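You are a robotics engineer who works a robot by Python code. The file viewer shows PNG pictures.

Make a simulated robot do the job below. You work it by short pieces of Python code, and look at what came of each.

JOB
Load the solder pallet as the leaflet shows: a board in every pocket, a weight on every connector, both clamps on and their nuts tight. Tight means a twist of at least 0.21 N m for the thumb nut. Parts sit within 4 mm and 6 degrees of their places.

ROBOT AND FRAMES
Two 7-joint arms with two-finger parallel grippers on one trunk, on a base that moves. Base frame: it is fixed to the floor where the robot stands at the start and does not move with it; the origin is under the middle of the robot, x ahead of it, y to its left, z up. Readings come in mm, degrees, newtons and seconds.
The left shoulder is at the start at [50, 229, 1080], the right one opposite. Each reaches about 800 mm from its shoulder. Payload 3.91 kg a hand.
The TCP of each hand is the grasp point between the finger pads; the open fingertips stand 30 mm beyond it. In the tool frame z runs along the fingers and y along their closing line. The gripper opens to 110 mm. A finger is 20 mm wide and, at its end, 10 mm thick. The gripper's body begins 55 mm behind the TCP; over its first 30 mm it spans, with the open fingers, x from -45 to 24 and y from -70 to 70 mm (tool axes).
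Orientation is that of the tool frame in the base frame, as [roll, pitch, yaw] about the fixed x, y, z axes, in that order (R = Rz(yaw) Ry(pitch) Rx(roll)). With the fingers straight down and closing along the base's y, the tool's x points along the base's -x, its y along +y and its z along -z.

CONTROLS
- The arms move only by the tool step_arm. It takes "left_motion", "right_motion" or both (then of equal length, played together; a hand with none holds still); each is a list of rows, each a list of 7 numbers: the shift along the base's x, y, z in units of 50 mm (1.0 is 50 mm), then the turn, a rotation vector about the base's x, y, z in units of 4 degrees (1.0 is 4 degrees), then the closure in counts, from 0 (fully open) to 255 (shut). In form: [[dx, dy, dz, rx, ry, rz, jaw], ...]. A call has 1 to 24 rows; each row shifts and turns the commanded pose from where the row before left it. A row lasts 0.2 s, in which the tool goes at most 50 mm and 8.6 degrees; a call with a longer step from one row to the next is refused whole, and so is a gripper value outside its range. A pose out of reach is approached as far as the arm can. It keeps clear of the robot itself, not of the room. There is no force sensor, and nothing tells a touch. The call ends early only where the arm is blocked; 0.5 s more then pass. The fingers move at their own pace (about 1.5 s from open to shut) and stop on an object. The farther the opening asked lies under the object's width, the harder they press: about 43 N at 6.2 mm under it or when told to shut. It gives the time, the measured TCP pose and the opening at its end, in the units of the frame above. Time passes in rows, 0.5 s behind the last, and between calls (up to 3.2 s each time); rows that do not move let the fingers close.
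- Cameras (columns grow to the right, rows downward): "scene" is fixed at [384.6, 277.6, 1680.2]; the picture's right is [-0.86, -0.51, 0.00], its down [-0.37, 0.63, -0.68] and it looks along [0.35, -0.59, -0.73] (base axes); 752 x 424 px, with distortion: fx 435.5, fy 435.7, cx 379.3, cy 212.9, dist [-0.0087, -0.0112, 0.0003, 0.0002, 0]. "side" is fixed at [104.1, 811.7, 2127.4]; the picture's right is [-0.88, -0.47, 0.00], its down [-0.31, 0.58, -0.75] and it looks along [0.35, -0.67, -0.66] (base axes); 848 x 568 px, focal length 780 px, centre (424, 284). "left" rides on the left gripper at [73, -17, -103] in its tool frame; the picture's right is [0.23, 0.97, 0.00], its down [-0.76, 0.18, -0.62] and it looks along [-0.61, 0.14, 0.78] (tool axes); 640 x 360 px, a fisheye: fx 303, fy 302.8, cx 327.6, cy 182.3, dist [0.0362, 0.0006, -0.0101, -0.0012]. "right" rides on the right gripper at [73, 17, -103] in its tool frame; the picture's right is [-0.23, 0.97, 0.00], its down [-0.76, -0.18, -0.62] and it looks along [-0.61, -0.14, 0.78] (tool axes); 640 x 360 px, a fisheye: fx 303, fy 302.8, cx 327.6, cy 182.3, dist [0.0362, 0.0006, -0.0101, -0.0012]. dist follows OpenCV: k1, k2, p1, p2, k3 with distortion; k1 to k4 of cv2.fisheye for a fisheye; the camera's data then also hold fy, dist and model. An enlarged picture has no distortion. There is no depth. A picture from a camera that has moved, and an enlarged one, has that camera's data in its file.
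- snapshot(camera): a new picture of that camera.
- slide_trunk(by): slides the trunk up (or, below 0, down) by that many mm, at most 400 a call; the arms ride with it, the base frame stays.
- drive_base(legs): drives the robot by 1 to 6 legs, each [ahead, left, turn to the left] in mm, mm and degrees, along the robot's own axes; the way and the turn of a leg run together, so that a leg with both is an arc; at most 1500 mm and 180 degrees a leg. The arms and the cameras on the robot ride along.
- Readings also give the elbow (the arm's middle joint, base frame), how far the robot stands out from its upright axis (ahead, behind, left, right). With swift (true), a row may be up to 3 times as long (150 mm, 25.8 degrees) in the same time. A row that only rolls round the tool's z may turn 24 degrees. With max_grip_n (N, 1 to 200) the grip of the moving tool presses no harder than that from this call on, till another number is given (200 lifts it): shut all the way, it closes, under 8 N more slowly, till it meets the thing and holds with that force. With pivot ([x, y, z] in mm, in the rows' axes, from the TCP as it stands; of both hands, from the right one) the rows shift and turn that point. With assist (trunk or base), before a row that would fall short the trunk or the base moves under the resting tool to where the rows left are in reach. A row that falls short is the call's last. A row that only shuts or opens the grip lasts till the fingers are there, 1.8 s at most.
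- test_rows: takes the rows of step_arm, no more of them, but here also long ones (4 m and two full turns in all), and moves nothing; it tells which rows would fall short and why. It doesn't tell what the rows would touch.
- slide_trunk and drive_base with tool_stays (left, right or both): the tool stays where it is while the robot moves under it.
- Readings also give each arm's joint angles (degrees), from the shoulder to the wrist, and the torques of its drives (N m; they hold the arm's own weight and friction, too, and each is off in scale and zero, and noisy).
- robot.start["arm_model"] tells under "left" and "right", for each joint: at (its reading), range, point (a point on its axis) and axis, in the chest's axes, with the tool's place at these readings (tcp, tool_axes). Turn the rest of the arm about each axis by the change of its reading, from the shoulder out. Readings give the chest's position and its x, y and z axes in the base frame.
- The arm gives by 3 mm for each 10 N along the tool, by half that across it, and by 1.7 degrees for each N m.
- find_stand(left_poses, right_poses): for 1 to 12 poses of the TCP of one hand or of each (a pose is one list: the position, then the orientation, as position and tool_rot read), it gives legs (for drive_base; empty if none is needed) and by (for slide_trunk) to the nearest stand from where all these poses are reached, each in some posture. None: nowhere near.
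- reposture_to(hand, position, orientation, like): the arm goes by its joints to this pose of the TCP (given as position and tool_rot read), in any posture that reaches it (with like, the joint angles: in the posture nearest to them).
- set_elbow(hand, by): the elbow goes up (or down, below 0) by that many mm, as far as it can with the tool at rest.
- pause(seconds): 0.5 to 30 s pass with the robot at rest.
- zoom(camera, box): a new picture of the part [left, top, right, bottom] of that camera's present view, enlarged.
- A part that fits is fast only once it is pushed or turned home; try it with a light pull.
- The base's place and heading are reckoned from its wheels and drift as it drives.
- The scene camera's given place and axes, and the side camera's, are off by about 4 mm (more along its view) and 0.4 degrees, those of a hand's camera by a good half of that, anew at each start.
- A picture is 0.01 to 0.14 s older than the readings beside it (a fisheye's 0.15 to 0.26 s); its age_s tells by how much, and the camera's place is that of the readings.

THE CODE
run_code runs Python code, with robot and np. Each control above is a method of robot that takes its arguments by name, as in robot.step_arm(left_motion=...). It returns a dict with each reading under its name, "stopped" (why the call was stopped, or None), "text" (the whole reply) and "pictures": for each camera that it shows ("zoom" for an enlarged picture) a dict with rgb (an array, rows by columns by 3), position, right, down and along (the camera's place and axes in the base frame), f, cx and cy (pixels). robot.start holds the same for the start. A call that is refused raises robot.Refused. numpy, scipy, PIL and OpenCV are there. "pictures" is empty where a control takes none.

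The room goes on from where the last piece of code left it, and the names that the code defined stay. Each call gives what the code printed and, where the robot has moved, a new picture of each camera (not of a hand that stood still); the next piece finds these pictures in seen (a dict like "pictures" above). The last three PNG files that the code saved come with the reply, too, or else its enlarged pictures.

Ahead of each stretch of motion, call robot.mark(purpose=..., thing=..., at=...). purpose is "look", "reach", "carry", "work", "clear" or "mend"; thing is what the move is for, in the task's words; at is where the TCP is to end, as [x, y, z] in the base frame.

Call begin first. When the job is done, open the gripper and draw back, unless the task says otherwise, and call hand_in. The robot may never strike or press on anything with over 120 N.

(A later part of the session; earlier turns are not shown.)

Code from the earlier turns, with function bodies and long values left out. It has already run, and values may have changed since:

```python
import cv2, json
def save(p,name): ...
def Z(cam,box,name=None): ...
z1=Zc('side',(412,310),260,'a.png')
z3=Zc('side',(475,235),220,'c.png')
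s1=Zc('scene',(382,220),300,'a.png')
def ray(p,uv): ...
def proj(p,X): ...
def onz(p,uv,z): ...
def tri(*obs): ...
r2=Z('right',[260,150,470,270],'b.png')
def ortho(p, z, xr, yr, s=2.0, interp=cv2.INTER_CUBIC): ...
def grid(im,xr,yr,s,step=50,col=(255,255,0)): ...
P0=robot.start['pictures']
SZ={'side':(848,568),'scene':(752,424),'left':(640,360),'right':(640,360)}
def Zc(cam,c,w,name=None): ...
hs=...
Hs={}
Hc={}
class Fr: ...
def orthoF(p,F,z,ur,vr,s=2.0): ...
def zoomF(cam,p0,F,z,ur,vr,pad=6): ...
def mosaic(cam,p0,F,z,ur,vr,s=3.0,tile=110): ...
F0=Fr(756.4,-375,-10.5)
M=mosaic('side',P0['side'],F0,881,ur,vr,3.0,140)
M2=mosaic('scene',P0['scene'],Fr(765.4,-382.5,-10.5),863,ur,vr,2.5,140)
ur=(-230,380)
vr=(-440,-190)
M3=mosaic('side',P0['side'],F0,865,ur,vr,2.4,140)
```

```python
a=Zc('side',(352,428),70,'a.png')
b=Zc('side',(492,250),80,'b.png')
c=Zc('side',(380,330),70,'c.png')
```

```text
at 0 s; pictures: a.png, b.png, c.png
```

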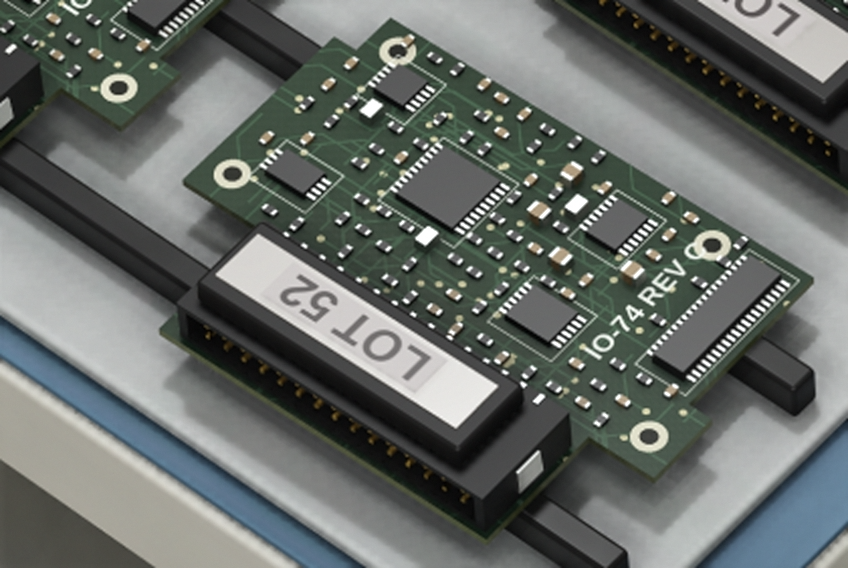

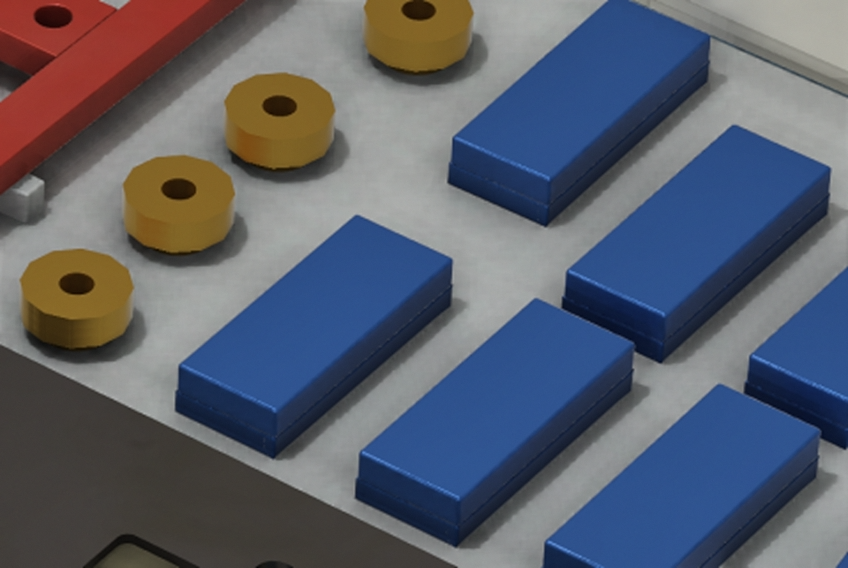

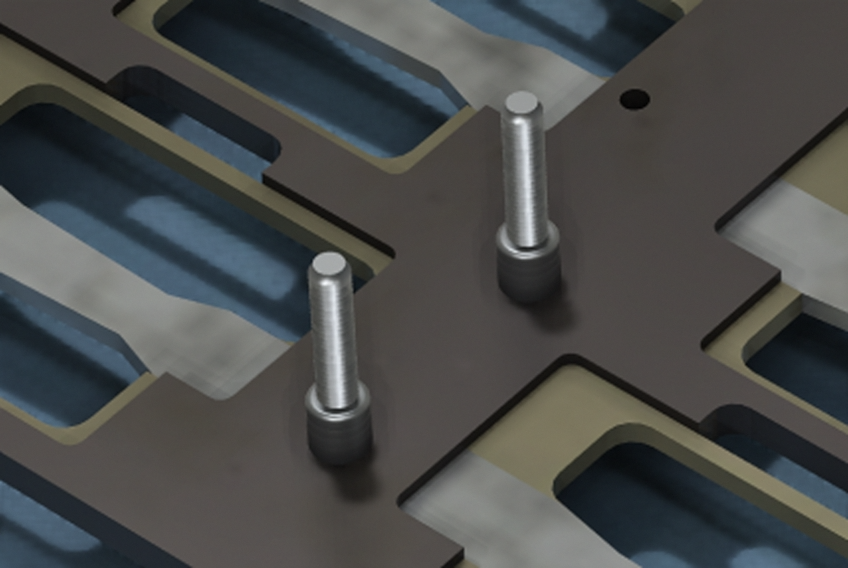

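```python
a2=Z('right',[65,195,145,255],'a.png')
b2=Z('right',[345,195,450,235],'b.png')
c2=Zc('side',(340,165),75,'c.png')
```

```text
at 0 s; pictures: a.png, b.png, c.png
```

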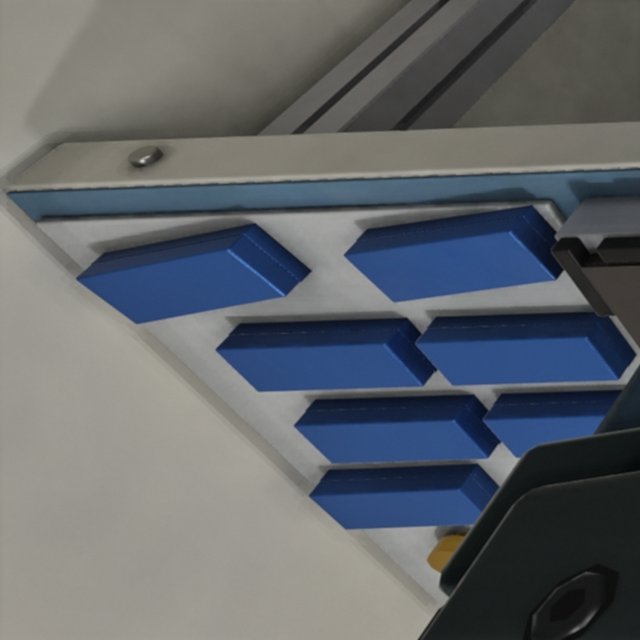

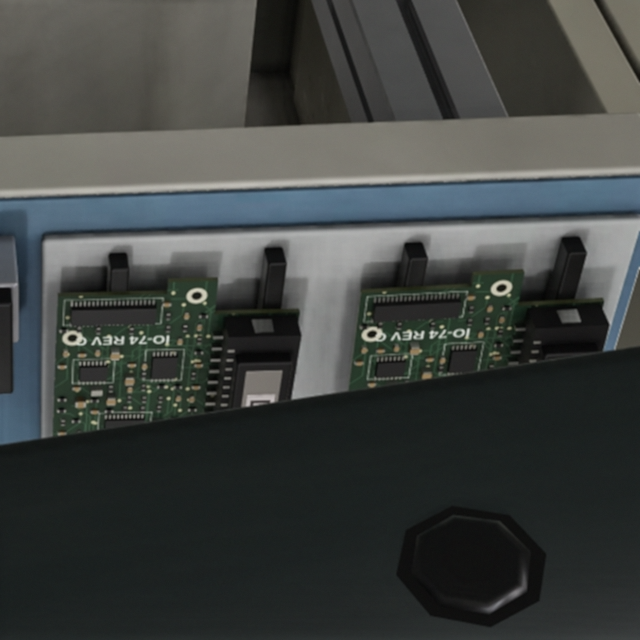

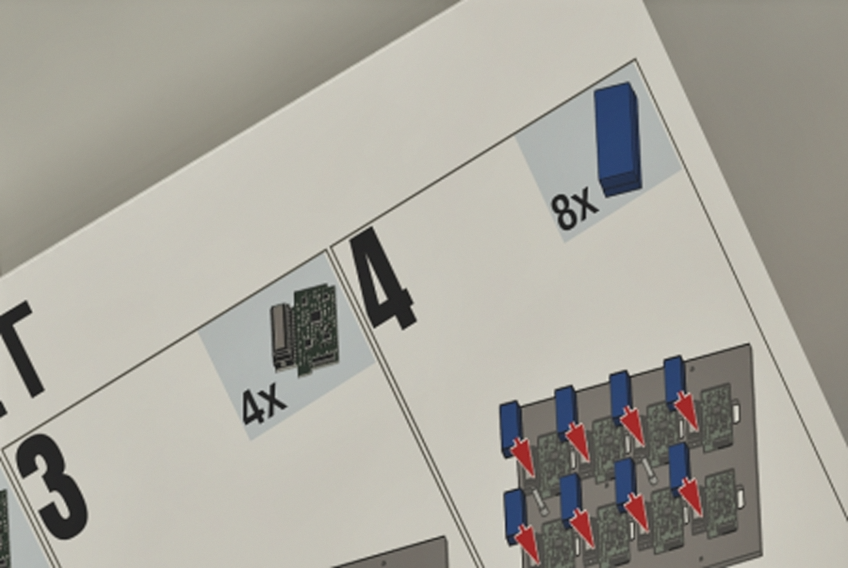

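```python
from scipy.spatial.transform import Rotation as Rot
a3=Zc('side',(690,450),316,'a.png')
b3=Zc('scene',(630,300),244*1.6,'b.png')
def Rtool(phi,tilt=0,tiltu=0,F=None):
    # phi: yaw of the tool in the bench frame; 0 = camera on the robot's side, jaws along v. tilt: fingers lean away from the camera
    F=F or F0
    R0=np.diag([-1.,1,-1])
    return Rot.from_euler('z',F.th+phi,degrees=True).as_matrix()@Rot.from_euler('x',tiltu,degrees=True).as_matrix()@Rot.from_euler('y',-tilt,degrees=True).as_matrix()@R0
def pose(p,R): return [float(x) for x in p]+[float(x) for x in Rot.from_matrix(R).as_euler('xyz',degrees=True)]
L=[pose(F0.w(p),Rtool(0)) for p in [(240,380,897),(240,290,897),(-130,380,897),(66,-99,915),(-81,176,915)]]
Rr=[pose(F0.w(p),Rtool(-90)) for p in [(-170,-370,885),(0,-370,885)]]+[pose(F0.w(p),Rtool(0)) for p in [(66,176,930),(290,-340,890)]]
print(robot.find_stand(left_poses=L)['text'])
print(robot.find_stand(right_poses=Rr)['text'])
print(robot.find_stand(left_poses=L,right_poses=Rr)['text'])
print(robot.test_rows(left_motion=[[1,0,0,0,0,0,0],[3,0,0,0,0,0,0],[3,0,0,0,0,0,0]]))
```

```text
legs: [[375.0, -150.0, 0.0], [0.0, 0.0, -60.0]]
by: -200.0
legs: [[375.0, -300.0, 0.0], [0.0, 0.0, 15.0]]
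by: 100.0
legs: None
by: None
{'stopped': None, 'text': 'left hand would fall short: row 3 (row 3: the arm is stretched; short by 109.0 mm and 0.0 degrees; no clear posture reaches the last pose from here; it does with the base 200.0 mm ahead and 0.0 to the left; with assist the robot looks for a place from which the rows are in reach)', 'left hand would fall short': 'row 3 (row 3: the arm is stretched; short by 109.0 mm and 0.0 degrees; no clear posture reaches the last pose from here; it does with the base 200.0 mm ahead and 0.0 to the left; with assist the robot looks for a place from which the rows are in reach)', 'pictures': {}}
at 0 s; pictures: scene, side, a.png, b.png
```

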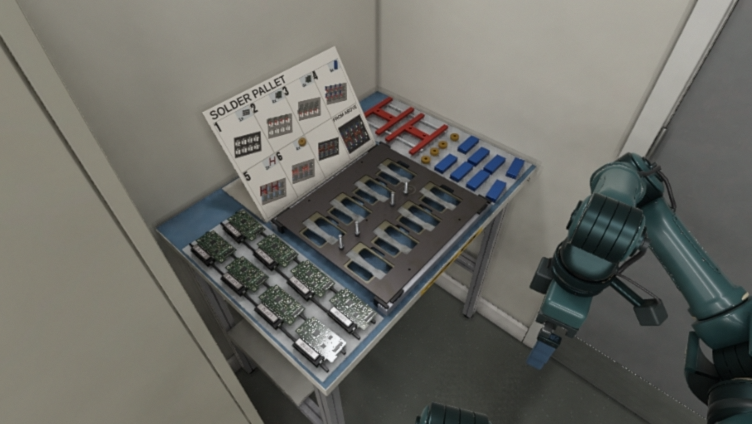

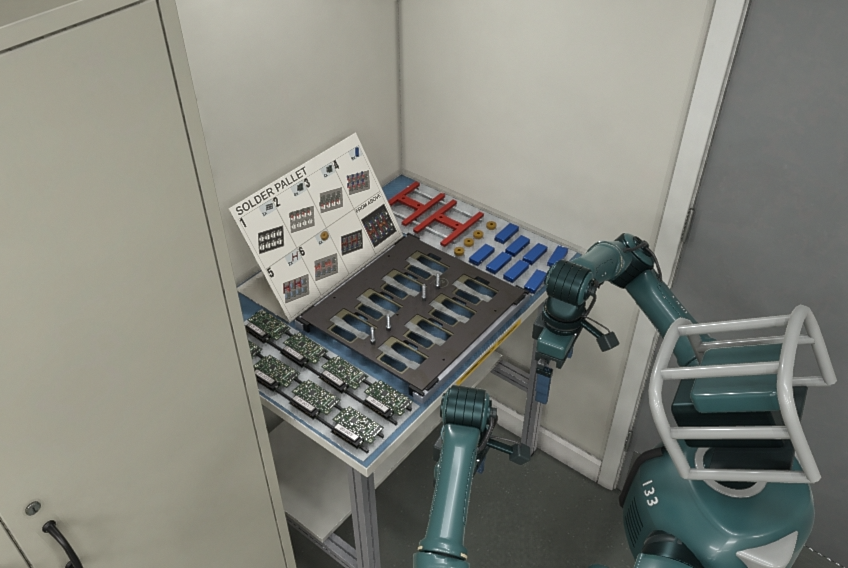

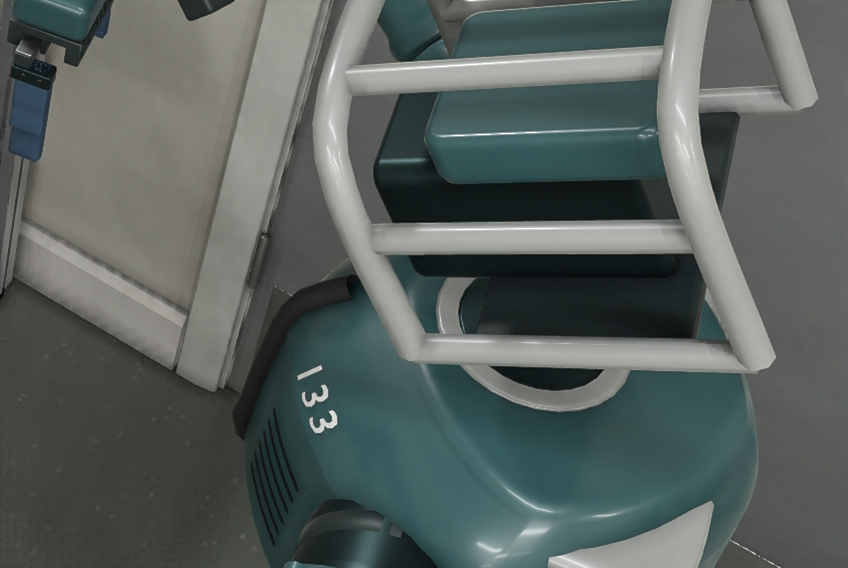

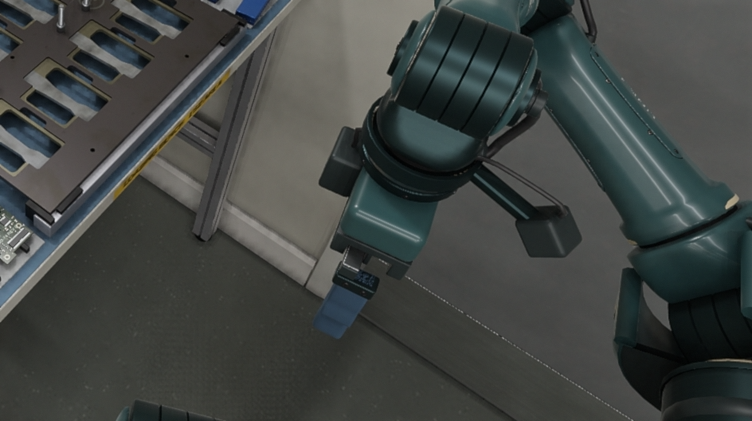

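```python
Fs=F0;Fc=Fr(765.4,-382.5,-10.5)
def onplane(p,uv,F,axis,val):
    o,d=ray(p,uv);o=F.l(o);d=d@F.R;return o+d*(val-o[axis])/d[axis]
za=Z('side',[220,125,410,325]);zb=Z('scene',[195,40,385,230])
print('leaflet BL',Fs.l(onz(za,(352,558),852)),Fc.l(onz(zb,(327,404),852)))
for v in (200,210,220): print(v,'TL',onplane(za,(180,237),Fs,1,v),onplane(zb,(183,160),Fc,1,v),'BL',onplane(za,(352,558),Fs,1,v))
for v in (-190,-200,-210): print(v,'TR',onplane(za,(540,22),Fs,1,v),onplane(zb,(475,15),Fc,1,v))
print('table corners',Fs.l(onz(P0['side'],(366,469),850)),Fc.l(onz(P0['scene'],(326,389),850)),Fc.l(onz(P0['scene'],(157,227),850)),Fc.l(onz(P0['scene'],(537,165),850)),Fs.l(onz(z3,(141,51),850)))
print('wall foot',Fs.l(onz(a3,(175,371),0)),Fs.l(onz(a3,(15,275),0)),Fs.l(onz(a3,(218,390),0)),Fs.l(onz(a3,(243,397),0)))
print('torso front', onplane(a3,(236,425),Fr(0,0,0),1,60),onplane(a3,(236,425),Fr(0,0,0),1,0),onplane(a3,(285,310),Fr(0,0,0),1,0))
print('side box', onplane(b3,(319,182),Fr(0,0,0),1,-107.5+20),onplane(b3,(344,128),Fr(0,0,0),1,-107.5+20),'cam',onplane(b3,(582,237),Fr(0,0,0),1,-92+20),onplane(b3,(565,258),Fr(0,0,0),1,-92+20))
print('finger', [onplane(b3,q,Fr(0,0,0),1,-107.5+65) for q in [(315,328),(335,338),(336,285),(364,297)]])
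AM=robot.start['arm_model']
def fk(hand,q):
    m=AM[hand];T=np.eye(4);pts=[];axs=[]
    for i in range(7):
        p=np.array(m['point'][i]);a=np.array(m['axis'][i]);a=a/np.linalg.norm(a)
        pts.append(T[:3,:3]@p+T[:3,3]);axs.append(T[:3,:3]@a)
        R=Rot.from_rotvec(a*np.radians(q[i]-m['at'][i])).as_matrix()
        Ti=np.eye(4);Ti[:3,:3]=R;Ti[:3,3]=p-R@p;T=T@Ti
    return T[:3,:3]@np.array(m['tcp'])+T[:3,3],T[:3,:3]@np.array(m['tool_axes']).T,np.array(pts),np.array(axs)
for h in ('left','right'):
    print(fk(h,[0,0,0,0,0,0,0])[0],fk(h,[0,0,0,0,0,0,0])[2]);print(np.round(fk(h,[0]*7)[1],2))
```

```text
leaflet BL [211.8 204.5 852. ] [210.7 207.3 852. ]
200 TL [ 367.8  200.  1106. ] [ 384.   200.  1103.6] BL [217.4 200.  845.2]
210 TL [ 353.3  210.  1118.1] [ 360.9  210.  1118.8] BL [204.8 210.  860.4]
220 TL [ 338.9  220.  1130.1] [ 337.8  220.  1134. ] BL [192.1 220.  875.5]
-190 TR [ 336.7 -190.  1131.5] [ 337.6 -190.  1134.9]
-200 TR [ 346.4 -200.  1123.4] [ 348.4 -200.  1127.8]
-210 TR [ 356.  -210.  1115.4] [ 359.2 -210.  1120.7]
table corners [-203.8  403.4  850. ] [-206.8  404.   850. ] [412.7 401.8 850. ] [-201.9 -455.6  850. ] [ 405.6 -443.9  850. ]
wall foot [-385.1 -446.8    0. ] [-159.8 -448.3    0. ] [-438.1 -454.9    0. ] [-465.9 -464.5    0. ]
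torso front [ 156.4   60.  1073.6] [160.5   0.  989.5] [ 152.2    0.  1113.8]
side box [ 378.4  -87.5 1212.7] [ 378.   -87.5 1273. ] cam [ 244.6  -72.  1281.8] [ 243.5  -72.  1259.5]
finger [array([ 341.5,  -42.5, 1112.4]), array([ 327. ,  -42.5, 1112.5]), array([ 343.5,  -42.5, 1176.2]), array([ 325.4,  -42.5, 1177.8])]
[  50.   229.  -800.1] [[  50.   164.6    0. ]
 [  50.   229.     0. ]
 [  50.   229.   -93. ]
 [  70.   229.  -310.1]
 [  50.   228.9 -406.1]
 [  50.   228.9 -610.1]
 [  50.   229.  -665.1]]
[[-1. -0. -0.]
 [-0.  1.  0.]
 [ 0.  0. -1.]]
[  50.1 -229.1 -800. ] [[  50.  -164.6    0. ]
 [  50.  -229.     0. ]
 [  50.  -229.   -93. ]
 [  70.  -228.9 -310. ]
 [  50.  -228.9 -406. ]
 [  50.  -229.  -610. ]
 [  50.1 -229.  -665. ]]
[[-1. -0.  0.]
 [-0.  1. -0.]
 [-0. -0. -1.]]
at 0 s; pictures: 064_zoom.png, 065_zoom.png
```

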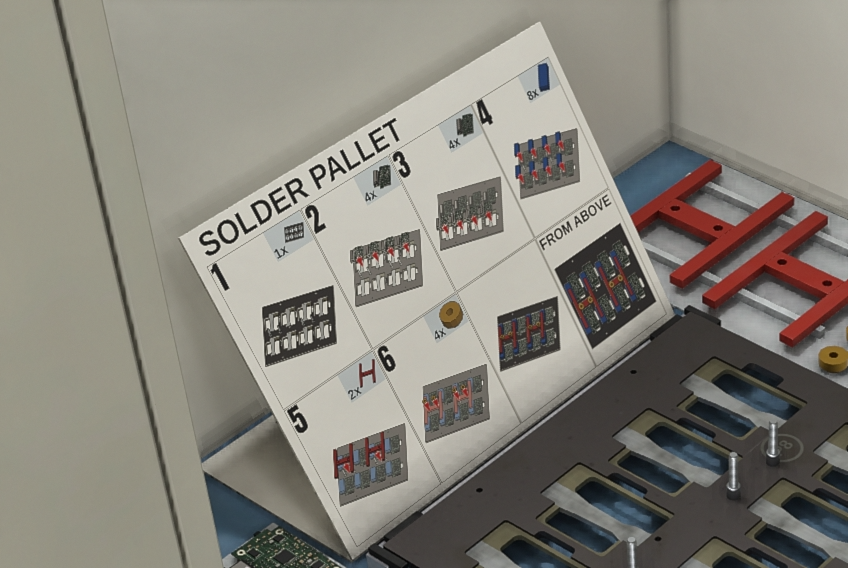

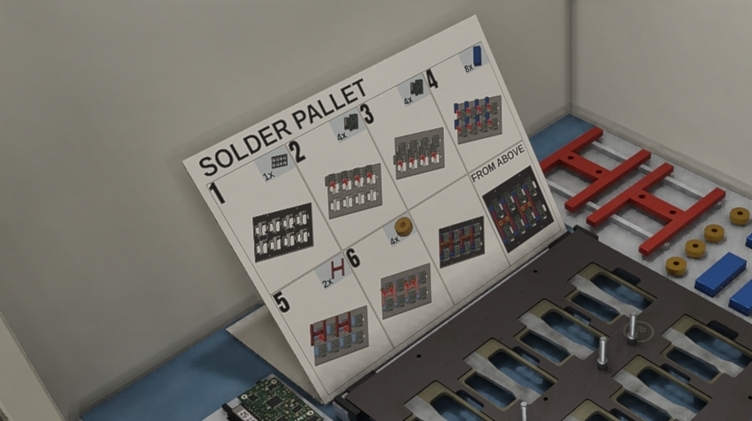

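```python
from scipy.optimize import least_squares
def elbow_family(hand,p,R,n=72):
    # p,R in the chest frame; returns feasible (swivel,q,elbow)
    rng=np.array(AM[hand]['range']);S=np.array([50,229 if hand=='left' else -229,0.])
    W=p-190*R[:,2];d=np.linalg.norm(W-S)
    if d>610: return []
    a,b=310.7,300.7;x=(a*a-b*b+d*d)/(2*d);r=np.sqrt(max(a*a-x*x,0));n_=(W-S)/d
    e1=np.array([0,0,-1.]);e1-=n_*(e1@n_);e1/=np.linalg.norm(e1);e2=np.cross(n_,e1)*(1 if hand=='left' else -1)
    out=[];q=np.array(AM[hand]['at'])
    for sw in range(0,181,15):
        E=S+n_*x+r*(np.cos(np.radians(sw))*e1+np.sin(np.radians(sw))*e2)
        def f(q):
            t,Rq,pts,_=fk(hand,q)
            return np.r_[t-p,100*Rot.from_matrix(Rq@R.T).as_rotvec(),0.3*(pts[3]-E)]
        s=least_squares(f,q,bounds=(rng[:,0]-1,rng[:,1]+1),max_nfev=40)
        if s.cost<1: out.append((sw,s.x.copy(),E));q=s.x
    return out
def toChest(p,R,u0,v0,h,zc):
    Fr_=Fr(u0,v0,h);return Fr_.l(p)-[0,0,zc],Fr_.R.T@R
I=Fr(0,0,0)
def rep(hand,p,phi,tilt,u0,v0,h,zc):
    pc,Rc=toChest(p,Rtool(phi,tilt,F=I),u0,v0,h,zc)
    fam=elbow_family(hand,pc,Rc);Fr_=Fr(u0,v0,h)
    fs=robot.find_stand(**{hand+'_poses':[pose(pc+[0,0,1079],Rc)]})
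    print(hand,p,phi,tilt,'| stand',fs.get('legs'),fs.get('by'),'|',' '.join('%d:(%d,%d,%d)'%((sw,)+tuple(Fr_.w(E)+[0,0,zc])) for sw,q,E in fam[::2]))
for p in [(240,380,897),(240,290,897),(120,380,897),(-130,380,897),(-130,290,897),(66,-99,915),(-81,-99,915),(-81,176,915)]:
    rep('left',p,0,15,-400,30,0,1130)
for p,phi,t in [((-165,-375,885),-90,12),((-165,-265,885),-90,12),((0,-380,885),-90,12),((66,176,930),0,12),((-81,176,930),0,12),((-81,-99,930),0,12),((45,-390,885),-90,0),((-9,158,950),0,0)]:
    rep('right',p,phi,t,-400,30,0,1230)
rep('right',(290,-340,890),0,25,-400,30,0,1130)
rep('right',(-9,131,950),-90,25,-400,30,0,1130)
```

```text
left (240, 380, 897) 0 15 | stand [[75.0, 0.0, 0.0]] 0.0 | 45:(-101,406,1015) 75:(-103,439,1072) 105:(-98,440,1137) 135:(-86,409,1194)
left (240, 290, 897) 0 15 | stand [[75.0, 0.0, 0.0]] 0.0 | 30:(-88,343,984) 60:(-87,395,1035) 90:(-81,414,1104) 120:(-74,395,1174)
left (120, 380, 897) 0 15 | stand [] 0.0 | 30:(-182,417,922) 60:(-195,494,999) 90:(-191,525,1104) 120:(-172,501,1209)
left (-130, 380, 897) 0 15 | stand [] 100.0 | 
left (-130, 290, 897) 0 15 | stand [] 100.0 | 
left (66, -99, 915) 0 15 | stand [[75.0, 0.0, 0.0]] 0.0 | 30:(-110,141,970) 60:(-65,182,1031) 90:(-46,194,1113) 120:(-58,175,1196) 150:(-98,129,1257)
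left (-81, -99, 915) 0 15 | stand [] 0.0 | 60:(-77,181,1003) 90:(-47,189,1113) 120:(-68,167,1224) 150:(-134,119,1304)
left (-81, 176, 915) 0 15 | stand [] 0.0 | 60:(-159,447,973) 90:(-128,476,1112) 120:(-124,434,1252)
right (-165, -375, 885) -90 12 | stand [] 0.0 | 30:(-438,-302,950) 60:(-452,-416,1032) 90:(-411,-491,1144) 120:(-327,-507,1255) 150:(-223,-461,1337)
right (-165, -265, 885) -90 12 | stand [] 0.0 | 45:(-403,-391,991) 75:(-332,-474,1087) 105:(-239,-487,1197)
right (0, -380, 885) -90 12 | stand [] 0.0 | 30:(-281,-348,966) 60:(-283,-437,1043) 90:(-253,-482,1147) 120:(-201,-470,1252)
right (66, 176, 930) 0 12 | stand [[75.0, 75.0, 0.0]] 0.0 | 30:(-126,-75,1053) 60:(-82,-103,1103) 90:(-59,-106,1171) 120:(-61,-83,1240)
right (-81, 176, 930) 0 12 | stand [] 0.0 | 30:(-167,-97,999) 60:(-94,-120,1072) 90:(-57,-112,1171) 120:(-67,-76,1270)
right (-81, -99, 930) 0 12 | stand [] 0.0 | 45:(-222,-353,992) 75:(-147,-398,1104) 105:(-93,-374,1232) 135:(-75,-289,1343)
right (45, -390, 885) -90 0 | stand [] 0.0 | 15:(-226,-315,969) 45:(-249,-403,1018) 75:(-245,-462,1101) 105:(-214,-477,1198)
right (-9, 158, 950) 0 0 | stand [[0.0, 75.0, 0.0]] 0.0 | 30:(-130,-96,1035) 60:(-76,-131,1098) 90:(-49,-136,1183) 120:(-55,-109,1269)
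right (290, -340, 890) 0 25 | stand [[150.0, 0.0, 0.0]] 0.0 | 75:(-90,-359,1071) 105:(-84,-360,1119)
right (-9, 131, 950) -90 25 | stand [[75.0, 0.0, 0.0]] 0.0 | 90:(-61,-84,1126) 120:(-75,-71,1200)
at 0 s; pictures: scene, side
```

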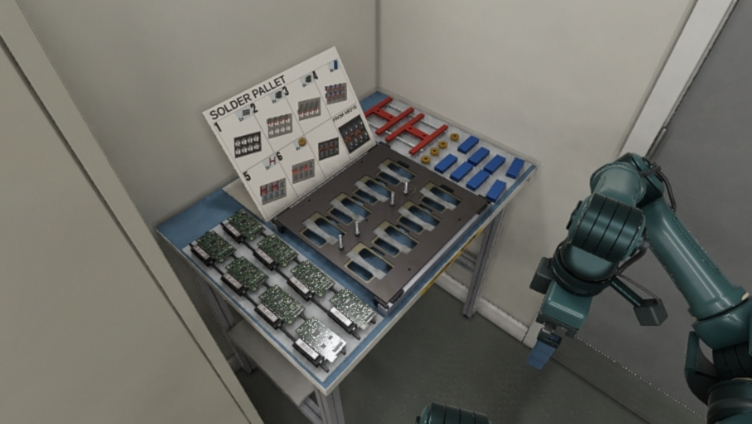

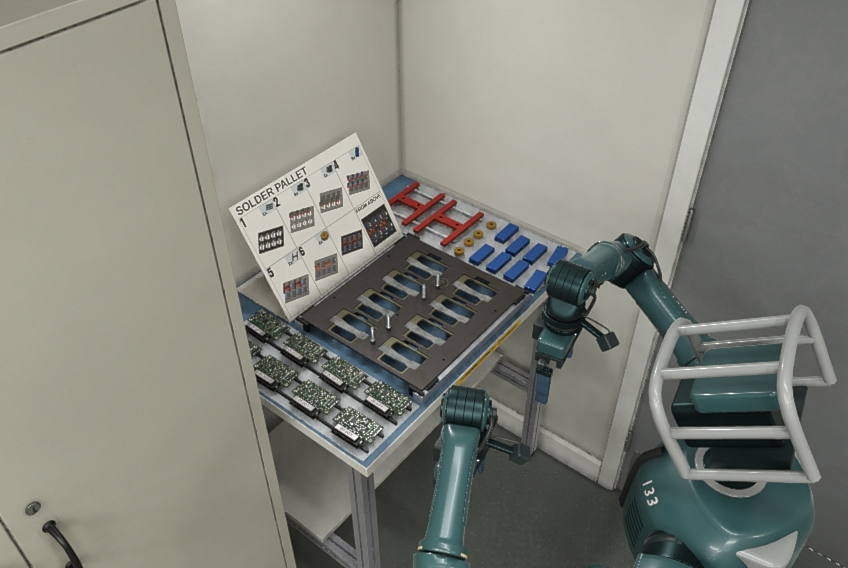

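```python
ST={'last':robot.start};CMD={};JAW={'left':0.,'right':0.};LOG=[]
def Rof(r,h): return Rot.from_euler('xyz',r[h+'_tool_rot'],degrees=True).as_matrix()
def sync(r,hands=('left','right')):
    ST['last']=r
    for h in hands: CMD[h]=(np.array(r[h+'_position'],float),Rof(r,h))
sync(robot.start)
def cnt(w): return float(np.clip(255*(1-w/110.),0,255))
def plan(h,wps,vmax=200.,wmax=35.,acc=500.,blend=25.,jaw=None,jaw_at=0.,start=None):
    # wps: list of (p,R); smooth path through them with rounded corners. returns list of (p,R,jaw) per row
    p0,R0=start or CMD[h];P=[p0]+[np.array(w[0],float) for w in wps];Rs=[R0]+[w[1] for w in wps]
    k=vmax/wmax
    seg=[max(np.linalg.norm(P[i+1]-P[i]),k*np.degrees(Rot.from_matrix(Rs[i+1]@Rs[i].T).magnitude()),1e-6) for i in range(len(wps))]
    S=np.r_[0,np.cumsum(seg)];Lt=S[-1]
    def raw(s):
        i=min(max(np.searchsorted(S,s,side='right')-1,0),len(seg)-1);t=np.clip((s-S[i])/seg[i],0,1)
        return P[i]+t*(P[i+1]-P[i]),Rot.from_rotvec(t*Rot.from_matrix(Rs[i+1]@Rs[i].T).as_rotvec()).as_matrix()@Rs[i]
    def sm(s):
        p,R=raw(s)
        for i in range(1,len(S)-1):
            b=min(blend,0.5*seg[i-1],0.5*seg[i])
            if abs(s-S[i])<b:
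                t=(s-S[i]+b)/(2*b);a_=raw(S[i]-b)[0];c_=raw(S[i]+b)[0]
                p=(1-t)**2*a_+2*t*(1-t)*P[i]+t*t*c_
        return p,R
    v=min(vmax,np.sqrt(Lt*acc));ta=v/acc;T=Lt/v+ta;n=max(int(np.ceil(T/0.2)),1)
    out=[]
    for j in range(1,n+1):
        t=T*j/n
        s=0.5*acc*t*t if t<ta else (Lt-0.5*acc*(T-t)**2 if t>T-ta else 0.5*acc*ta*ta+v*(t-ta))
        p,R=sm(min(s,Lt));out.append((p,R,JAW[h] if (jaw is None or s<jaw_at*Lt) else jaw))
    return out
def rows_of(h,tr):
    p,R=CMD[h];rows=[]
    for q,Q,j in tr:
        rows.append([float(x) for x in np.r_[(q-p)/50,np.degrees(Rot.from_matrix(Q@R.T).as_rotvec())/4,j]]);p,R=q,Q
    return rows
def show(r,hands):
    for h in hands:
        p=np.array(r[h+'_position']);e=p-CMD[h][0];er=np.degrees(Rot.from_matrix(Rof(r,h)@CMD[h][1].T).as_rotvec())
        print(h,'t=%.1f'%r['time_s'],'tcp',FW.l(p),'err',e@FW.R,er@FW.R,'w',r[h+'_gripper_width'],'elbow',FW.l(r[h+'_elbow']),'q',r[h+'_joint angles'],'chest z',r['chest position'][2])
    if r['stopped']: print('STOPPED',r['stopped'],r['text'])
def test(**trs):
    n=max(len(t) for t in trs.values());res=[]
    kw={h+'_motion':rows_of(h,(t+[t[-1]]*(n-len(t)))[:24]) for h,t in trs.items()}
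    return robot.test_rows(**kw)['text']
def go(quiet=False,kw={},**trs):
    n=max(len(t) for t in trs.values());trs={h:t+[t[-1]]*(n-len(t)) for h,t in trs.items()}
    nc=int(np.ceil(n/24));per=int(np.ceil(n/nc))
    for i in range(0,n,per):
        r=robot.step_arm(**{h+'_motion':rows_of(h,t[i:i+per]) for h,t in trs.items()},**kw)
        for h,t in trs.items():
            last=t[i:i+per][-1];CMD[h]=(last[0].copy(),last[1].copy());JAW[h]=last[2]
        ST['last']=r;LOG.append({k:v for k,v in r.items() if k!='pictures'})
        if r['stopped']:
            show(r,trs.keys());sync(r,trs.keys());raise RuntimeError('stopped: '+str(r['stopped']))
    if not quiet: show(r,trs.keys())
    return r
FW=I
robot.mark(purpose='reach',thing='boards and weights on the bench',at=[450,260,1010])
r=robot.slide_trunk(by=150,tool_stays='both');print(r['text']);sync(r)
tl=plan('left',[([450,260,1010],Rtool(0,15,F=I))]);tr=plan('right',[([450,-330,1000],Rtool(0,20,F=I))])
print(len(tl),len(tr),test(left=tl,right=tr))
```

```text
time_s: 2.8
left_position: [387.3, 151.6, 1078.5]
left_tool_rot: [180.0, -0.1, -179.9]
left_gripper_width: 110.2
left_joint angles: [89.8, 44.5, -82.3, 118.0, -86.6, 96.8, -106.3]
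left_joint torques: [9.55, 0.2, 6.24, -2.32, 0.0, 0.06, 0.06]
left_elbow: [283.8, 433.1, 1231.0]
right_position: [336.9, -107.2, 1135.5]
right_tool_rot: [180.0, 0.1, -179.9]
right_gripper_width: 110.0
right_joint angles: [95.9, 36.9, -76.4, 123.3, -76.4, 101.6, -91.6]
right_joint torques: [12.1, 0.11, 5.3, -1.13, 0.06, -0.02, 0.13]
right_elbow: [308.6, -399.9, 1259.6]
trunk travel left (down, up): [-450.0, 53.0]
robot x, y, heading: [-1.7, 1.5, -0.2]
stands out: [433.0, 295.0, 494.0, 464.0]
chest position: [0.9, -1.2, 1229.7]
chest axes: [[1.0, 0.0, 0.0], [0.0, 1.0, 0.0], [0.0, 0.0, 1.0]]
6 10 every row is in reach
at 3 s; pictures: scene, side
```

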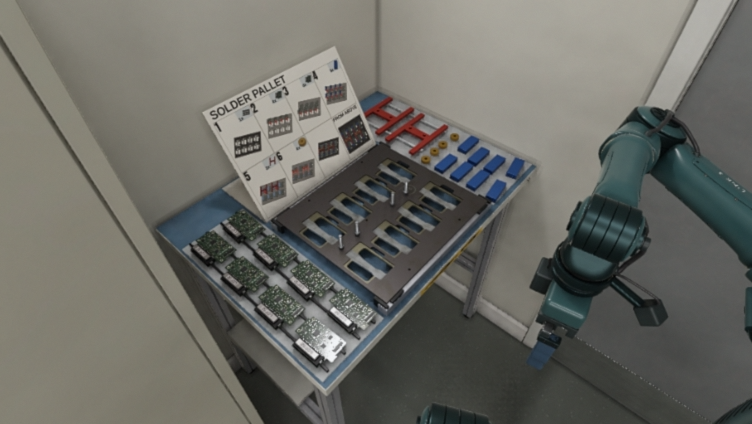

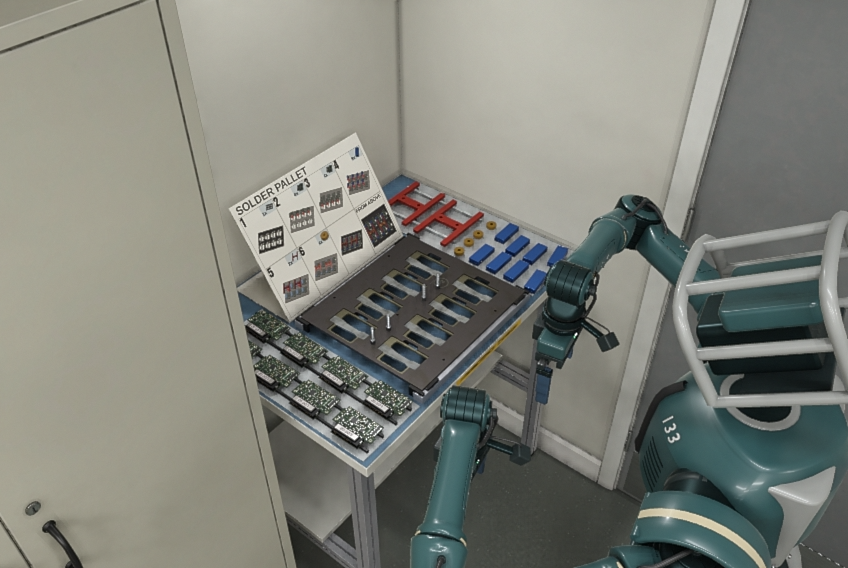

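```python
tl=plan('left',[([450,260,1010],Rtool(0,15,F=I))],jaw=cnt(42),vmax=110);
r=go(left=tl,right=tr)
def elbow(h,by):
    r=robot.set_elbow(hand=h,by=by);ST['last']=r;show(r,[h]);print(r['stands out']);return r
r=elbow('right',-200);print(r['text'])
r=elbow('left',-170)
```

```text
left t=5.1 tcp [ 449.9  261.8 1010.2] err [-0.1  1.8  0.2] [-0.1 -0.1 -0.1] w 42.3 elbow [ 210.   493.3 1205.6] q [80.6, 62.1, -85.8, 116.7, -108.1, 79.6, -124.2] chest z 1229.7
right t=5.1 tcp [ 449.5 -328.4 1001.1] err [-0.5  1.6  1.1] [0.  0.2 0. ] w 110.0 elbow [ 153.4 -518.1 1206.5] q [75.2, 73.4, -82.7, 116.7, -110.8, 71.6, -134.1] chest z 1229.7
right t=7.4 tcp [ 449.  -328.3 1001. ] err [-1.   1.7  1. ] [ 0.1  0.3 -0.1] w 110.0 elbow [ 152.4 -426.3 1013.6] q [20.9, 39.5, -5.4, 116.7, -137.7, 108.2, -158.3] chest z 1229.9
[479.0, 295.0, 557.0, 496.0]
time_s: 7.4
left_position: [449.9, 261.9, 1010.4]
left_tool_rot: [-179.9, 15.1, 179.9]
left_gripper_width: 42.3
left_joint angles: [80.6, 62.1, -85.8, 116.7, -108.1, 79.6, -124.2]
left_joint torques: [7.88, 1.02, 6.25, -1.67, -0.21, -0.13, 0.03]
left_elbow: [210.0, 493.3, 1205.6]
right_position: [449.0, -328.3, 1001.0]
right_tool_rot: [179.9, 19.7, 179.9]
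right_gripper_width: 110.0
right_joint angles: [20.9, 39.5, -5.4, 116.7, -137.7, 108.2, -158.3]
right_joint torques: [9.73, 6.79, 3.36, 3.75, -0.24, -0.3, 0.1]
right_elbow: [152.4, -426.3, 1013.6]
trunk travel left (down, up): [-450.0, 53.0]
robot x, y, heading: [-1.7, 1.5, -0.2]
stands out: [479.0, 295.0, 557.0, 496.0]
chest position: [1.0, -1.1, 1229.9]
chest axes: [[1.0, 0.0, 0.0], [0.0, 1.0, -0.0001], [0.0, 0.0001, 1.0]]
left t=9.3 tcp [ 450.2  261.4 1010.7] err [0.2 1.4 0.7] [-0.2  0.  -0.2] w 42.3 elbow [ 199.8  417.4 1033.5] q [33.4, 39.1, -23.0, 116.6, -132.9, 112.2, -143.2] chest z 1230.2
[479.0, 295.0, 491.0, 497.0]
at 9 s; pictures: scene, right, left, side
```

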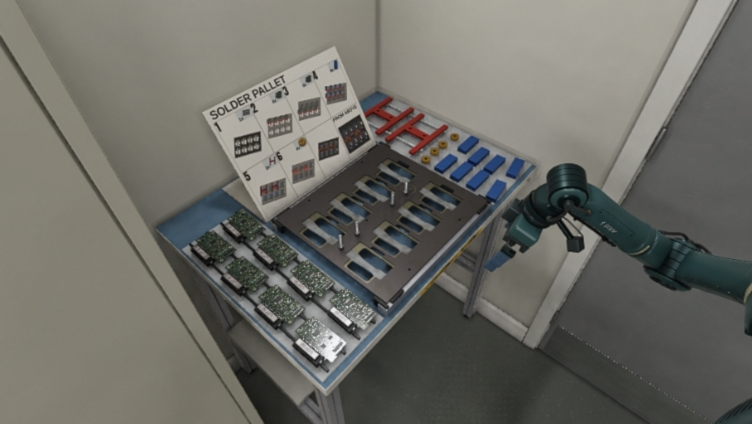

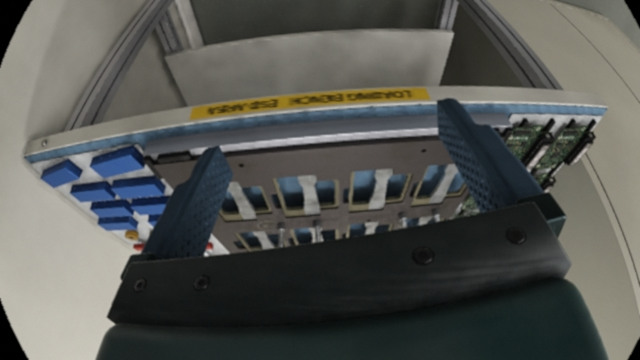

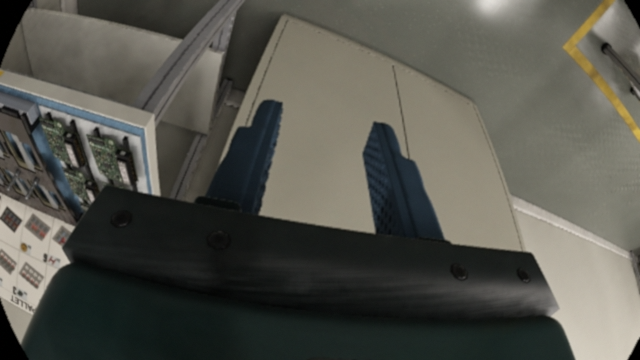

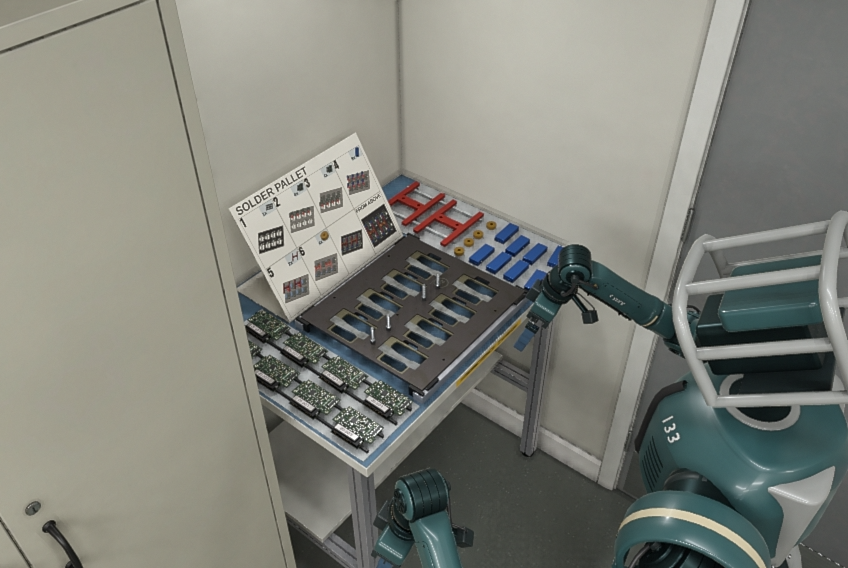

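```python
def jac(hand,q):
    t,R,pts,axs=fk(hand,q)
    return t,R,pts,np.vstack([np.cross(axs,t-pts).T,axs.T])
def sim_minnorm(hand,q,path,Wt=None):
    q=np.array(q,float);rng=np.array(AM[hand]['range']);out=[]
    for p,R in path:
        for it in range(6):
            t,Rq,pts,J=jac(hand,q)
            e=np.r_[(p-t)/1000,Rot.from_matrix(R@Rq.T).as_rotvec()];J=J.copy();J[:3]/=1000
            free=np.ones(7,bool)
            for _ in range(3):
                Jf=J*free;dq=Jf.T@np.linalg.solve(Jf@Jf.T+1e-6*np.eye(6),e)
                bad=((q+np.degrees(dq)>rng[:,1])|(q+np.degrees(dq)<rng[:,0]))&free
                if not bad.any():break
                free&=~bad
            q=np.clip(q+np.degrees(dq),rng[:,0],rng[:,1])
        t,Rq,pts,_=fk(hand,q);out.append((q.copy(),pts[3],np.linalg.norm(t-p)))
    return out
def lin(p0,R0,p1,R1,n=30):
    rv=Rot.from_matrix(R1@R0.T).as_rotvec()
    return [(np.array(p0)+(np.array(p1)-p0)*t,Rot.from_rotvec(rv*t).as_matrix()@R0) for t in np.linspace(0,1,n+1)[1:]]
for h,q0,q1 in [('left',[105.5,39.6,-72.9,107.0,-69.4,111.5,-106.6],[89.8,44.5,-82.3,118.0,-86.6,96.8,-106.3]),('left',[89.8,44.5,-82.3,118.0,-86.6,96.8,-106.3],[80.6,62.1,-85.8,116.7,-108.1,79.6,-124.2]),('right',[111.9,31.0,-67.0,106.6,-59.4,115.2,-93.4],[95.9,36.9,-76.4,123.3,-76.4,101.6,-91.6]),('right',[95.9,36.9,-76.4,123.3,-76.4,101.6,-91.6],[75.2,73.4,-82.7,116.7,-110.8,71.6,-134.1])]:
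    a_=fk(h,q0);b_=fk(h,q1)
    o=sim_minnorm(h,q0,lin(a_[0],a_[1],b_[0],b_[1]))[-1]
    print(h,o[0],o[1],'actual',q1,b_[2][3])
for y,t,z in [(-330,20,1000),(-300,35,990),(-300,30,980),(-280,30,980)]:
    print(y,t,z)
    for sw,q,E in elbow_family('right',np.array([450,y,z-1230.]),Rtool(0,t,F=I))[:4]: print('  ',sw,q,E)
```

```text
left [  89.8   44.5  -82.3  118.   -86.6   96.8 -106.3] [285.  432.2   1.9] actual [89.8, 44.5, -82.3, 118.0, -86.6, 96.8, -106.3] [285.  432.2   1.9]
left [  81.5   62.1  -86.9  116.7 -107.9   79.2 -124.1] [211.  493.8 -22.9] actual [80.6, 62.1, -85.8, 116.7, -108.1, 79.6, -124.2] [210.8 493.7 -25.1]
right [ 95.9  36.9 -76.4 123.3 -76.4 101.6 -91.6] [ 307.7 -399.6   31.5] actual [95.9, 36.9, -76.4, 123.3, -76.4, 101.6, -91.6] [ 307.7 -399.6   31.3]
right [  77.5   73.5  -85.3  116.7 -110.5   71.  -133.8] [ 155.1 -520.5  -21.7] actual [75.2, 73.4, -82.7, 116.7, -110.8, 71.6, -134.1] [ 154.6 -520.4  -25.1]
-330 20 1000
   30 [  20.2   31.8   -0.1  116.8 -145.2  112.7 -165. ] [ 159.7 -392.2 -240.6]
   45 [  21.4   44.3   -9.   116.8 -134.3  104.3 -154.6] [ 150.3 -443.3 -201.4]
   60 [  26.6   56.5  -21.2  116.8 -125.3   94.3 -146.2] [ 146.  -483.4 -150.3]
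   75 [  40.5   67.3  -41.8  116.8 -117.9   83.3 -139.4] [ 147.2 -509.8  -90.8]
-300 35 990
   30 [   9.3   29.1   -0.3  126.3 -153.9   96.6 -162.9] [ 113.5 -379.9 -264.1]
   45 [  10.5   42.3   -8.2  126.3 -146.8   89.9 -151.1] [ 111.6 -435.5 -223.8]
   60 [  15.2   55.1  -18.9  126.3 -141.2   81.9 -140.1] [ 116.1 -479.6 -171.4]
   75 [  28.    66.8  -37.3  126.3 -137.1   73.  -129.6] [ 126.6 -509.2 -110.4]
-300 30 980
   30 [  11.7   29.1   -1.8  123.4 -152.6  100.5 -162.8] [ 124.5 -379.3 -261.5]
   45 [  13.4   42.   -10.2  123.4 -144.4   93.5 -151.3] [ 122.9 -434.  -221.8]
   60 [  18.8   54.6  -21.8  123.4 -137.8   85.1 -140.9] [ 127.3 -477.2 -170.1]
   75 [  32.4   65.7  -41.2  123.4 -132.6   75.6 -131.3] [ 137.5 -506.2 -109.9]
-280 30 980
   15 [  12.5   15.3    2.   124.2 -164.2  106.1 -172.8] [ 134.5 -311.4 -287.4]
   30 [  13.    28.3   -5.6  124.2 -154.4  101.3 -159.9] [ 130.9 -374.4 -262.4]
   45 [  15.8   41.2  -14.6  124.2 -146.1   94.6 -148.1] [ 132.9 -429.3 -222.5]
   60 [  22.6   53.4  -27.   124.2 -139.3   86.5 -137.4] [ 140.2 -472.5 -170.6]
at 9 s; pictures: none, as the robot has not moved
```

```python
def simseq(hand,q,poses,u0,v0,h,zc,n=12,verbose=True):
    Fr_=Fr(u0,v0,h);t,R,_,_=fk(hand,q)
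    for name,p,Rr_ in poses:
        pc,Rc=toChest(np.array(p,float),Rr_,u0,v0,h,zc)
        o=sim_minnorm(hand,q,lin(t,R,pc,Rc,n));q=o[-1][0];t,R=pc,Rc
        Es=np.array([Fr_.w(x[1])+[0,0,zc] for x in o])
        if verbose: print(name,'q',np.round(q),'elbow',np.round(Es[-1]),'v range',Es[:,1].min().round(),Es[:,1].max().round(),'zmin',Es[:,2].min().round(),'err',round(max(x[2] for x in o),1))
    return q
qR=[11.7,29.1,-1.8,123.4,-152.6,100.5,-162.8]
Wp=[(-5,-385),(-5,-271),(-58,-359),(-58,-271),(-111,-359),(-111,-271),(-165,-383),(-171,-267)]
Wd=[(66,176),(66,85),(66,-7),(66,-99),(-81,176),(-81,85),(-81,-7),(-81,-99)]
seq=[]
for a_,b_ in zip(Wp,Wd):
    seq+=[('pick',(*a_,886),Rtool(-90,12,F=I)),('up',(*a_,970),Rtool(-90,12,F=I)),('place',(*b_,930),Rtool(0,12,F=I))]
q=simseq('right',qR,seq,-400,80,0,1230)
```

```text
pick q [  10.   30.   11.   99. -164.  111. -101.] elbow [-285. -307.  970.] v range -307.0 -282.0 zmin 956.0 err 0.0
up q [  15.   53.   -2.  105. -136.  114.  -81.] elbow [-283. -396. 1054.] v range -396.0 -308.0 zmin 972.0 err 0.0
place q [  57.   -6.  -68.   74. -141.   97. -112.] elbow [ -90.  -97. 1068.] v range -391.0 -97.0 zmin 1034.0 err 0.0
pick q [  21.   51.  -31.  109. -136.  103.  -58.] elbow [-262. -385. 1048.] v range -385.0 -128.0 zmin 1018.0 err 0.0
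up q [  29.   55.  -28.  115. -126.  115.  -56.] elbow [-243. -396. 1075.] v range -396.0 -386.0 zmin 1050.0 err 0.0
place q [  55.   10.  -68.   91. -136.   98. -113.] elbow [ -93. -185. 1060.] v range -385.0 -185.0 zmin 1045.0 err 0.0
pick q [  12.   77.  -34.  112. -121.   82.  -58.] elbow [-317. -448. 1154.] v range -448.0 -215.0 zmin 1040.0 err 0.0
up q [  17.   85.  -29.  119. -110.   89.  -58.] elbow [-322. -457. 1199.] v range -457.0 -449.0 zmin 1158.0 err 0.0
place q [  51.   25.  -62.  101. -135.   98. -119.] elbow [-120. -262. 1054.] v range -450.0 -262.0 zmin 1052.0 err 0.0
pick q [  14.   61.  -33.  119. -131.   98.  -50.] elbow [-295. -416. 1081.] v range -416.0 -277.0 zmin 1040.0 err 0.0
up q [  21.   65.  -27.  126. -120.  109.  -48.] elbow [-282. -425. 1105.] v range -425.0 -417.0 zmin 1083.0 err 0.0
place q [  46.   39.  -55.  107. -131.   95. -127.] elbow [-160. -329. 1063.] v range -417.0 -329.0 zmin 1063.0 err 0.0
pick q [   3.   90.  -36.  121. -119.   69.  -50.] elbow [-333. -459. 1218.] v range -459.0 -345.0 zmin 1063.0 err 0.0
up q [   9.  103.  -33.  128. -105.   70.  -52.] elbow [-343. -453. 1293.] v range -459.0 -453.0 zmin 1225.0 err 0.0
place q [  57.   -2.  -85.  102. -134.  104.  -83.] elbow [ -89. -118. 1064.] v range -459.0 -118.0 zmin 1049.0 err 0.0
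pick q [  29.   77.  -60.  129. -126.   84.  -36.] elbow [-300. -448. 1161.] v range -448.0 -150.0 zmin 1039.0 err 0.0
up q [  37.   83.  -53.  136. -112.   93.  -38.] elbow [-308. -455. 1195.] v range -455.0 -449.0 zmin 1164.0 err 0.0
place q [  55.   15.  -82.  118. -134.  105.  -85.] elbow [ -99. -209. 1057.] v range -447.0 -209.0 zmin 1054.0 err 0.0
pick q [  29.  101.  -72.  126. -121.   58.  -49.] elbow [-364. -457. 1267.] v range -459.0 -243.0 zmin 1052.0 err 0.0
up q [  35.  112.  -64.  133. -107.   64.  -57.] elbow [-399. -443. 1316.] v range -456.0 -443.0 zmin 1271.0 err 0.0
place q [  94.   27. -120.  130. -118.   70.  -70.] elbow [ -67. -276. 1239.] v range -459.0 -276.0 zmin 1177.0 err 11.8
pick q [  89.   84. -131.  139. -131.   74.  -25.] elbow [-304. -456. 1216.] v range -456.0 -293.0 zmin 1213.0 err 0.0
up q [ 121.   93. -143.  144. -115.   88.  -35.] elbow [-344. -459. 1215.] v range -459.0 -457.0 zmin 1215.0 err 17.8
place q [ 112.   38. -143.  137. -123.   54.  -73.] elbow [-110. -329. 1309.] v range -458.0 -329.0 zmin 1232.0 err 19.5
at 9 s; pictures: none, as the robot has not moved
```

```python
PL=seen['left'] if 'left' in seen else None
PLs=robot.snapshot(camera='left')['pictures']['left'];PRs=robot.snapshot(camera='right')['pictures']['right']
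print('cab corner',F0.l(onz(PLs,(285,14),0)),F0.l(onz(P0['left'],(294,98),0)),F0.l(onz(PLs,(474,100),0)))
for uv in [(163,0),(295,568)]: print('side',[onplane(P0['side'],uv,Fs,0,u) for u in (-20,)])
for uv in [(20,0),(262,424)]: print('scene',[onplane(P0['scene'],uv,Fc,0,u) for u in (-20,)])
print('table right corner',F0.l(onz(PRs,(26,157),850)),'left corner',F0.l(onz(PRs,(607,107),850)),F0.l(onz(PLs,(153,113),850)))
print('hole NL,NR',tri((PRs,(423,152)),(r2,(78,358))),F0.l(onz(PRs,(423,152),881)),F0.l(onz(PRs,(242,165),881)))
def armclear(hand,q,Fr_,zc):
    t,R,pts,_=fk(hand,q);S=Fr_.w(pts[1]);E=Fr_.w(pts[3]);W=Fr_.w(pts[5]);best=1e9
    for a_,b_,ra,rb in [(S,E,65,70),(E,W,65,45)]:
        for s in np.linspace(0,1,15):
            x=a_+(b_-a_)*s;d=np.hypot(max(-20-x[0],0),max(490-x[1],0))-(ra+(rb-ra)*s);best=min(best,d)
    return best
def simL(q,poses,u0,v0,h,zc,n=10):
    Fr_=Fr(u0,v0,h);t,R,_,_=fk('left',q)
    for name,p,Rr_ in poses:
        pc,Rc=toChest(np.array(p,float),Rr_,u0,v0,h,zc)
        o=sim_minnorm('left',q,lin(t,R,pc,Rc,n));q=o[-1][0];t,R=pc,Rc
        print(name,p,'q',np.round(q),'elbow',np.round(Fr_.w(o[-1][1])+[0,0,zc]),'cab',round(min(armclear('left',x[0],Fr_,zc) for x in o)),'err',round(max(x[2] for x in o),1))
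    return q
Bp=[(120,290,15),(240,290,15),(120,380,15),(240,380,15),(0,380,5),(0,290,5),(-125,380,0),(-125,288,0)]
Bd=[(66,-99),(66,-7),(66,85),(66,176),(-81,-99),(-81,-7),(-81,85),(-81,176)]
seq=[]
for a_,b_ in zip(Bp,Bd):
    R_=Rtool(0,a_[2],F=I);seq+=[('pick',(*a_[:2],897),R_),('up',(*a_[:2],980),R_),('place',(*b_,915),R_)]
q=simL(ST['last']['left_joint angles'],seq,-410,30,0,1230)
```

```text
cab corner [-22.7 496.4   0. ] [-20.3 490.5  -0. ] [ -33.4 1390.     0. ]
side [array([ -20. ,  502.6, 1760.7])]
side [array([-20. , 486.4, 384.1])]
scene [array([ -20. ,  495.2, 1541.2])]
scene [array([-20. , 499.7, 483.3])]
table right corner [-195.7 -442.7  850. ] left corner [-199.6  396.   850. ] [-236.3  411.3  850. ]
hole NL,NR (array([ 619.3, -250.7,  881.8]), [0.6, 0.6]) [-155.4   97.8  881. ] [-158.1 -100.1  881. ]
pick (120, 290, 897) q [  34.   32.  -31.   91. -143.   92. -153.] elbow [-196.  414. 1017.] cab 86 err 0.0
up (120, 290, 980) q [  41.   33.  -29.   96. -139.  103. -152.] elbow [-172.  419. 1041.] cab 76 err 0.0
place (66, -99, 915) q [  47.  -17.  -56.   65. -162.   97. -122.] elbow [-139.  152. 1040.] cab 95 err 0.0
pick (240, 290, 897) q [  56.   19.  -38.   49. -143.   79. -167.] elbow [-105.  346. 1076.] cab 95 err 0.0
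up (240, 290, 980) q [  61.   21.  -36.   57. -141.   90. -164.] elbow [ -95.  358. 1101.] cab 82 err 0.0
place (66, -7, 915) q [  43.   -2.  -54.   84. -158.  102. -125.] elbow [-141.  233. 1011.] cab 88 err 0.0
pick (120, 380, 897) q [  34.   43.  -30.   86. -134.   85. -161.] elbow [-216.  463. 1045.] cab 28 err 0.0
up (120, 380, 980) q [  41.   45.  -28.   92. -130.   96. -159.] elbow [-200.  472. 1070.] cab 21 err 0.0
place (66, 85, 915) q [  40.   13.  -50.   97. -152.  102. -128.] elbow [-154.  313. 1004.] cab 40 err 0.0
pick (240, 380, 897) q [  69.   32.  -73.   42. -109.   66. -170.] elbow [-104.  407. 1136.] cab 30 err 0.0
up (240, 380, 980) q [  75.   36.  -72.   51. -108.   75. -167.] elbow [-106.  428. 1170.] cab 15 err 0.0
place (66, 176, 915) q [  63.   39.  -80.  104. -126.   81. -115.] elbow [-132.  437. 1117.] cab 15 err 0.0
pick (0, 380, 897) q [  58.   70.  -78.  108. -110.   71. -141.] elbow [-255.  545. 1168.] cab 39 err 0.0
up (0, 380, 980) q [  65.   74.  -73.  113. -102.   82. -141.] elbow [-263.  552. 1192.] cab 39 err 0.0
place (-81, -99, 915) q [  62.   -7.  -88.   90. -123.   96.  -86.] elbow [ -91.  201. 1086.] cab 51 err 0.0
pick (0, 290, 897) q [  61.   59.  -83.  112. -114.   77. -125.] elbow [-205.  516. 1148.] cab 56 err 0.0
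up (0, 290, 980) q [  69.   62.  -77.  118. -105.   86. -125.] elbow [-206.  523. 1177.] cab 68 err 0.0
place (-81, -7, 915) q [  63.   10.  -89.  107. -122.   95.  -85.] elbow [ -85.  293. 1090.] cab 48 err 0.0
pick (-125, 380, 897) q [  59.   86.  -90.  129. -112.   67. -133.] elbow [-326.  567. 1209.] cab 59 err 0.0
up (-125, 380, 980) q [  67.   92.  -82.  135. -100.   79. -136.] elbow [-351.  570. 1229.] cab 107 err 0.0
place (-81, 85, 915) q [  64.   28.  -88.  117. -115.   92.  -91.] elbow [-105.  385. 1105.] cab 53 err 0.0
pick (-125, 288, 897) q [  59.   71.  -91.  134. -118.   76. -114.] elbow [-257.  546. 1169.] cab 54 err 0.0
up (-125, 288, 980) q [  69.   75.  -83.  140. -104.   86. -114.] elbow [-265.  553. 1196.] cab 131 err 0.0
place (-81, 176, 915) q [  64.   46.  -88.  125. -114.   87. -100.] elbow [-152.  467. 1131.] cab 64 err 0.0
at 9 s; pictures: none, as the robot has not moved
```

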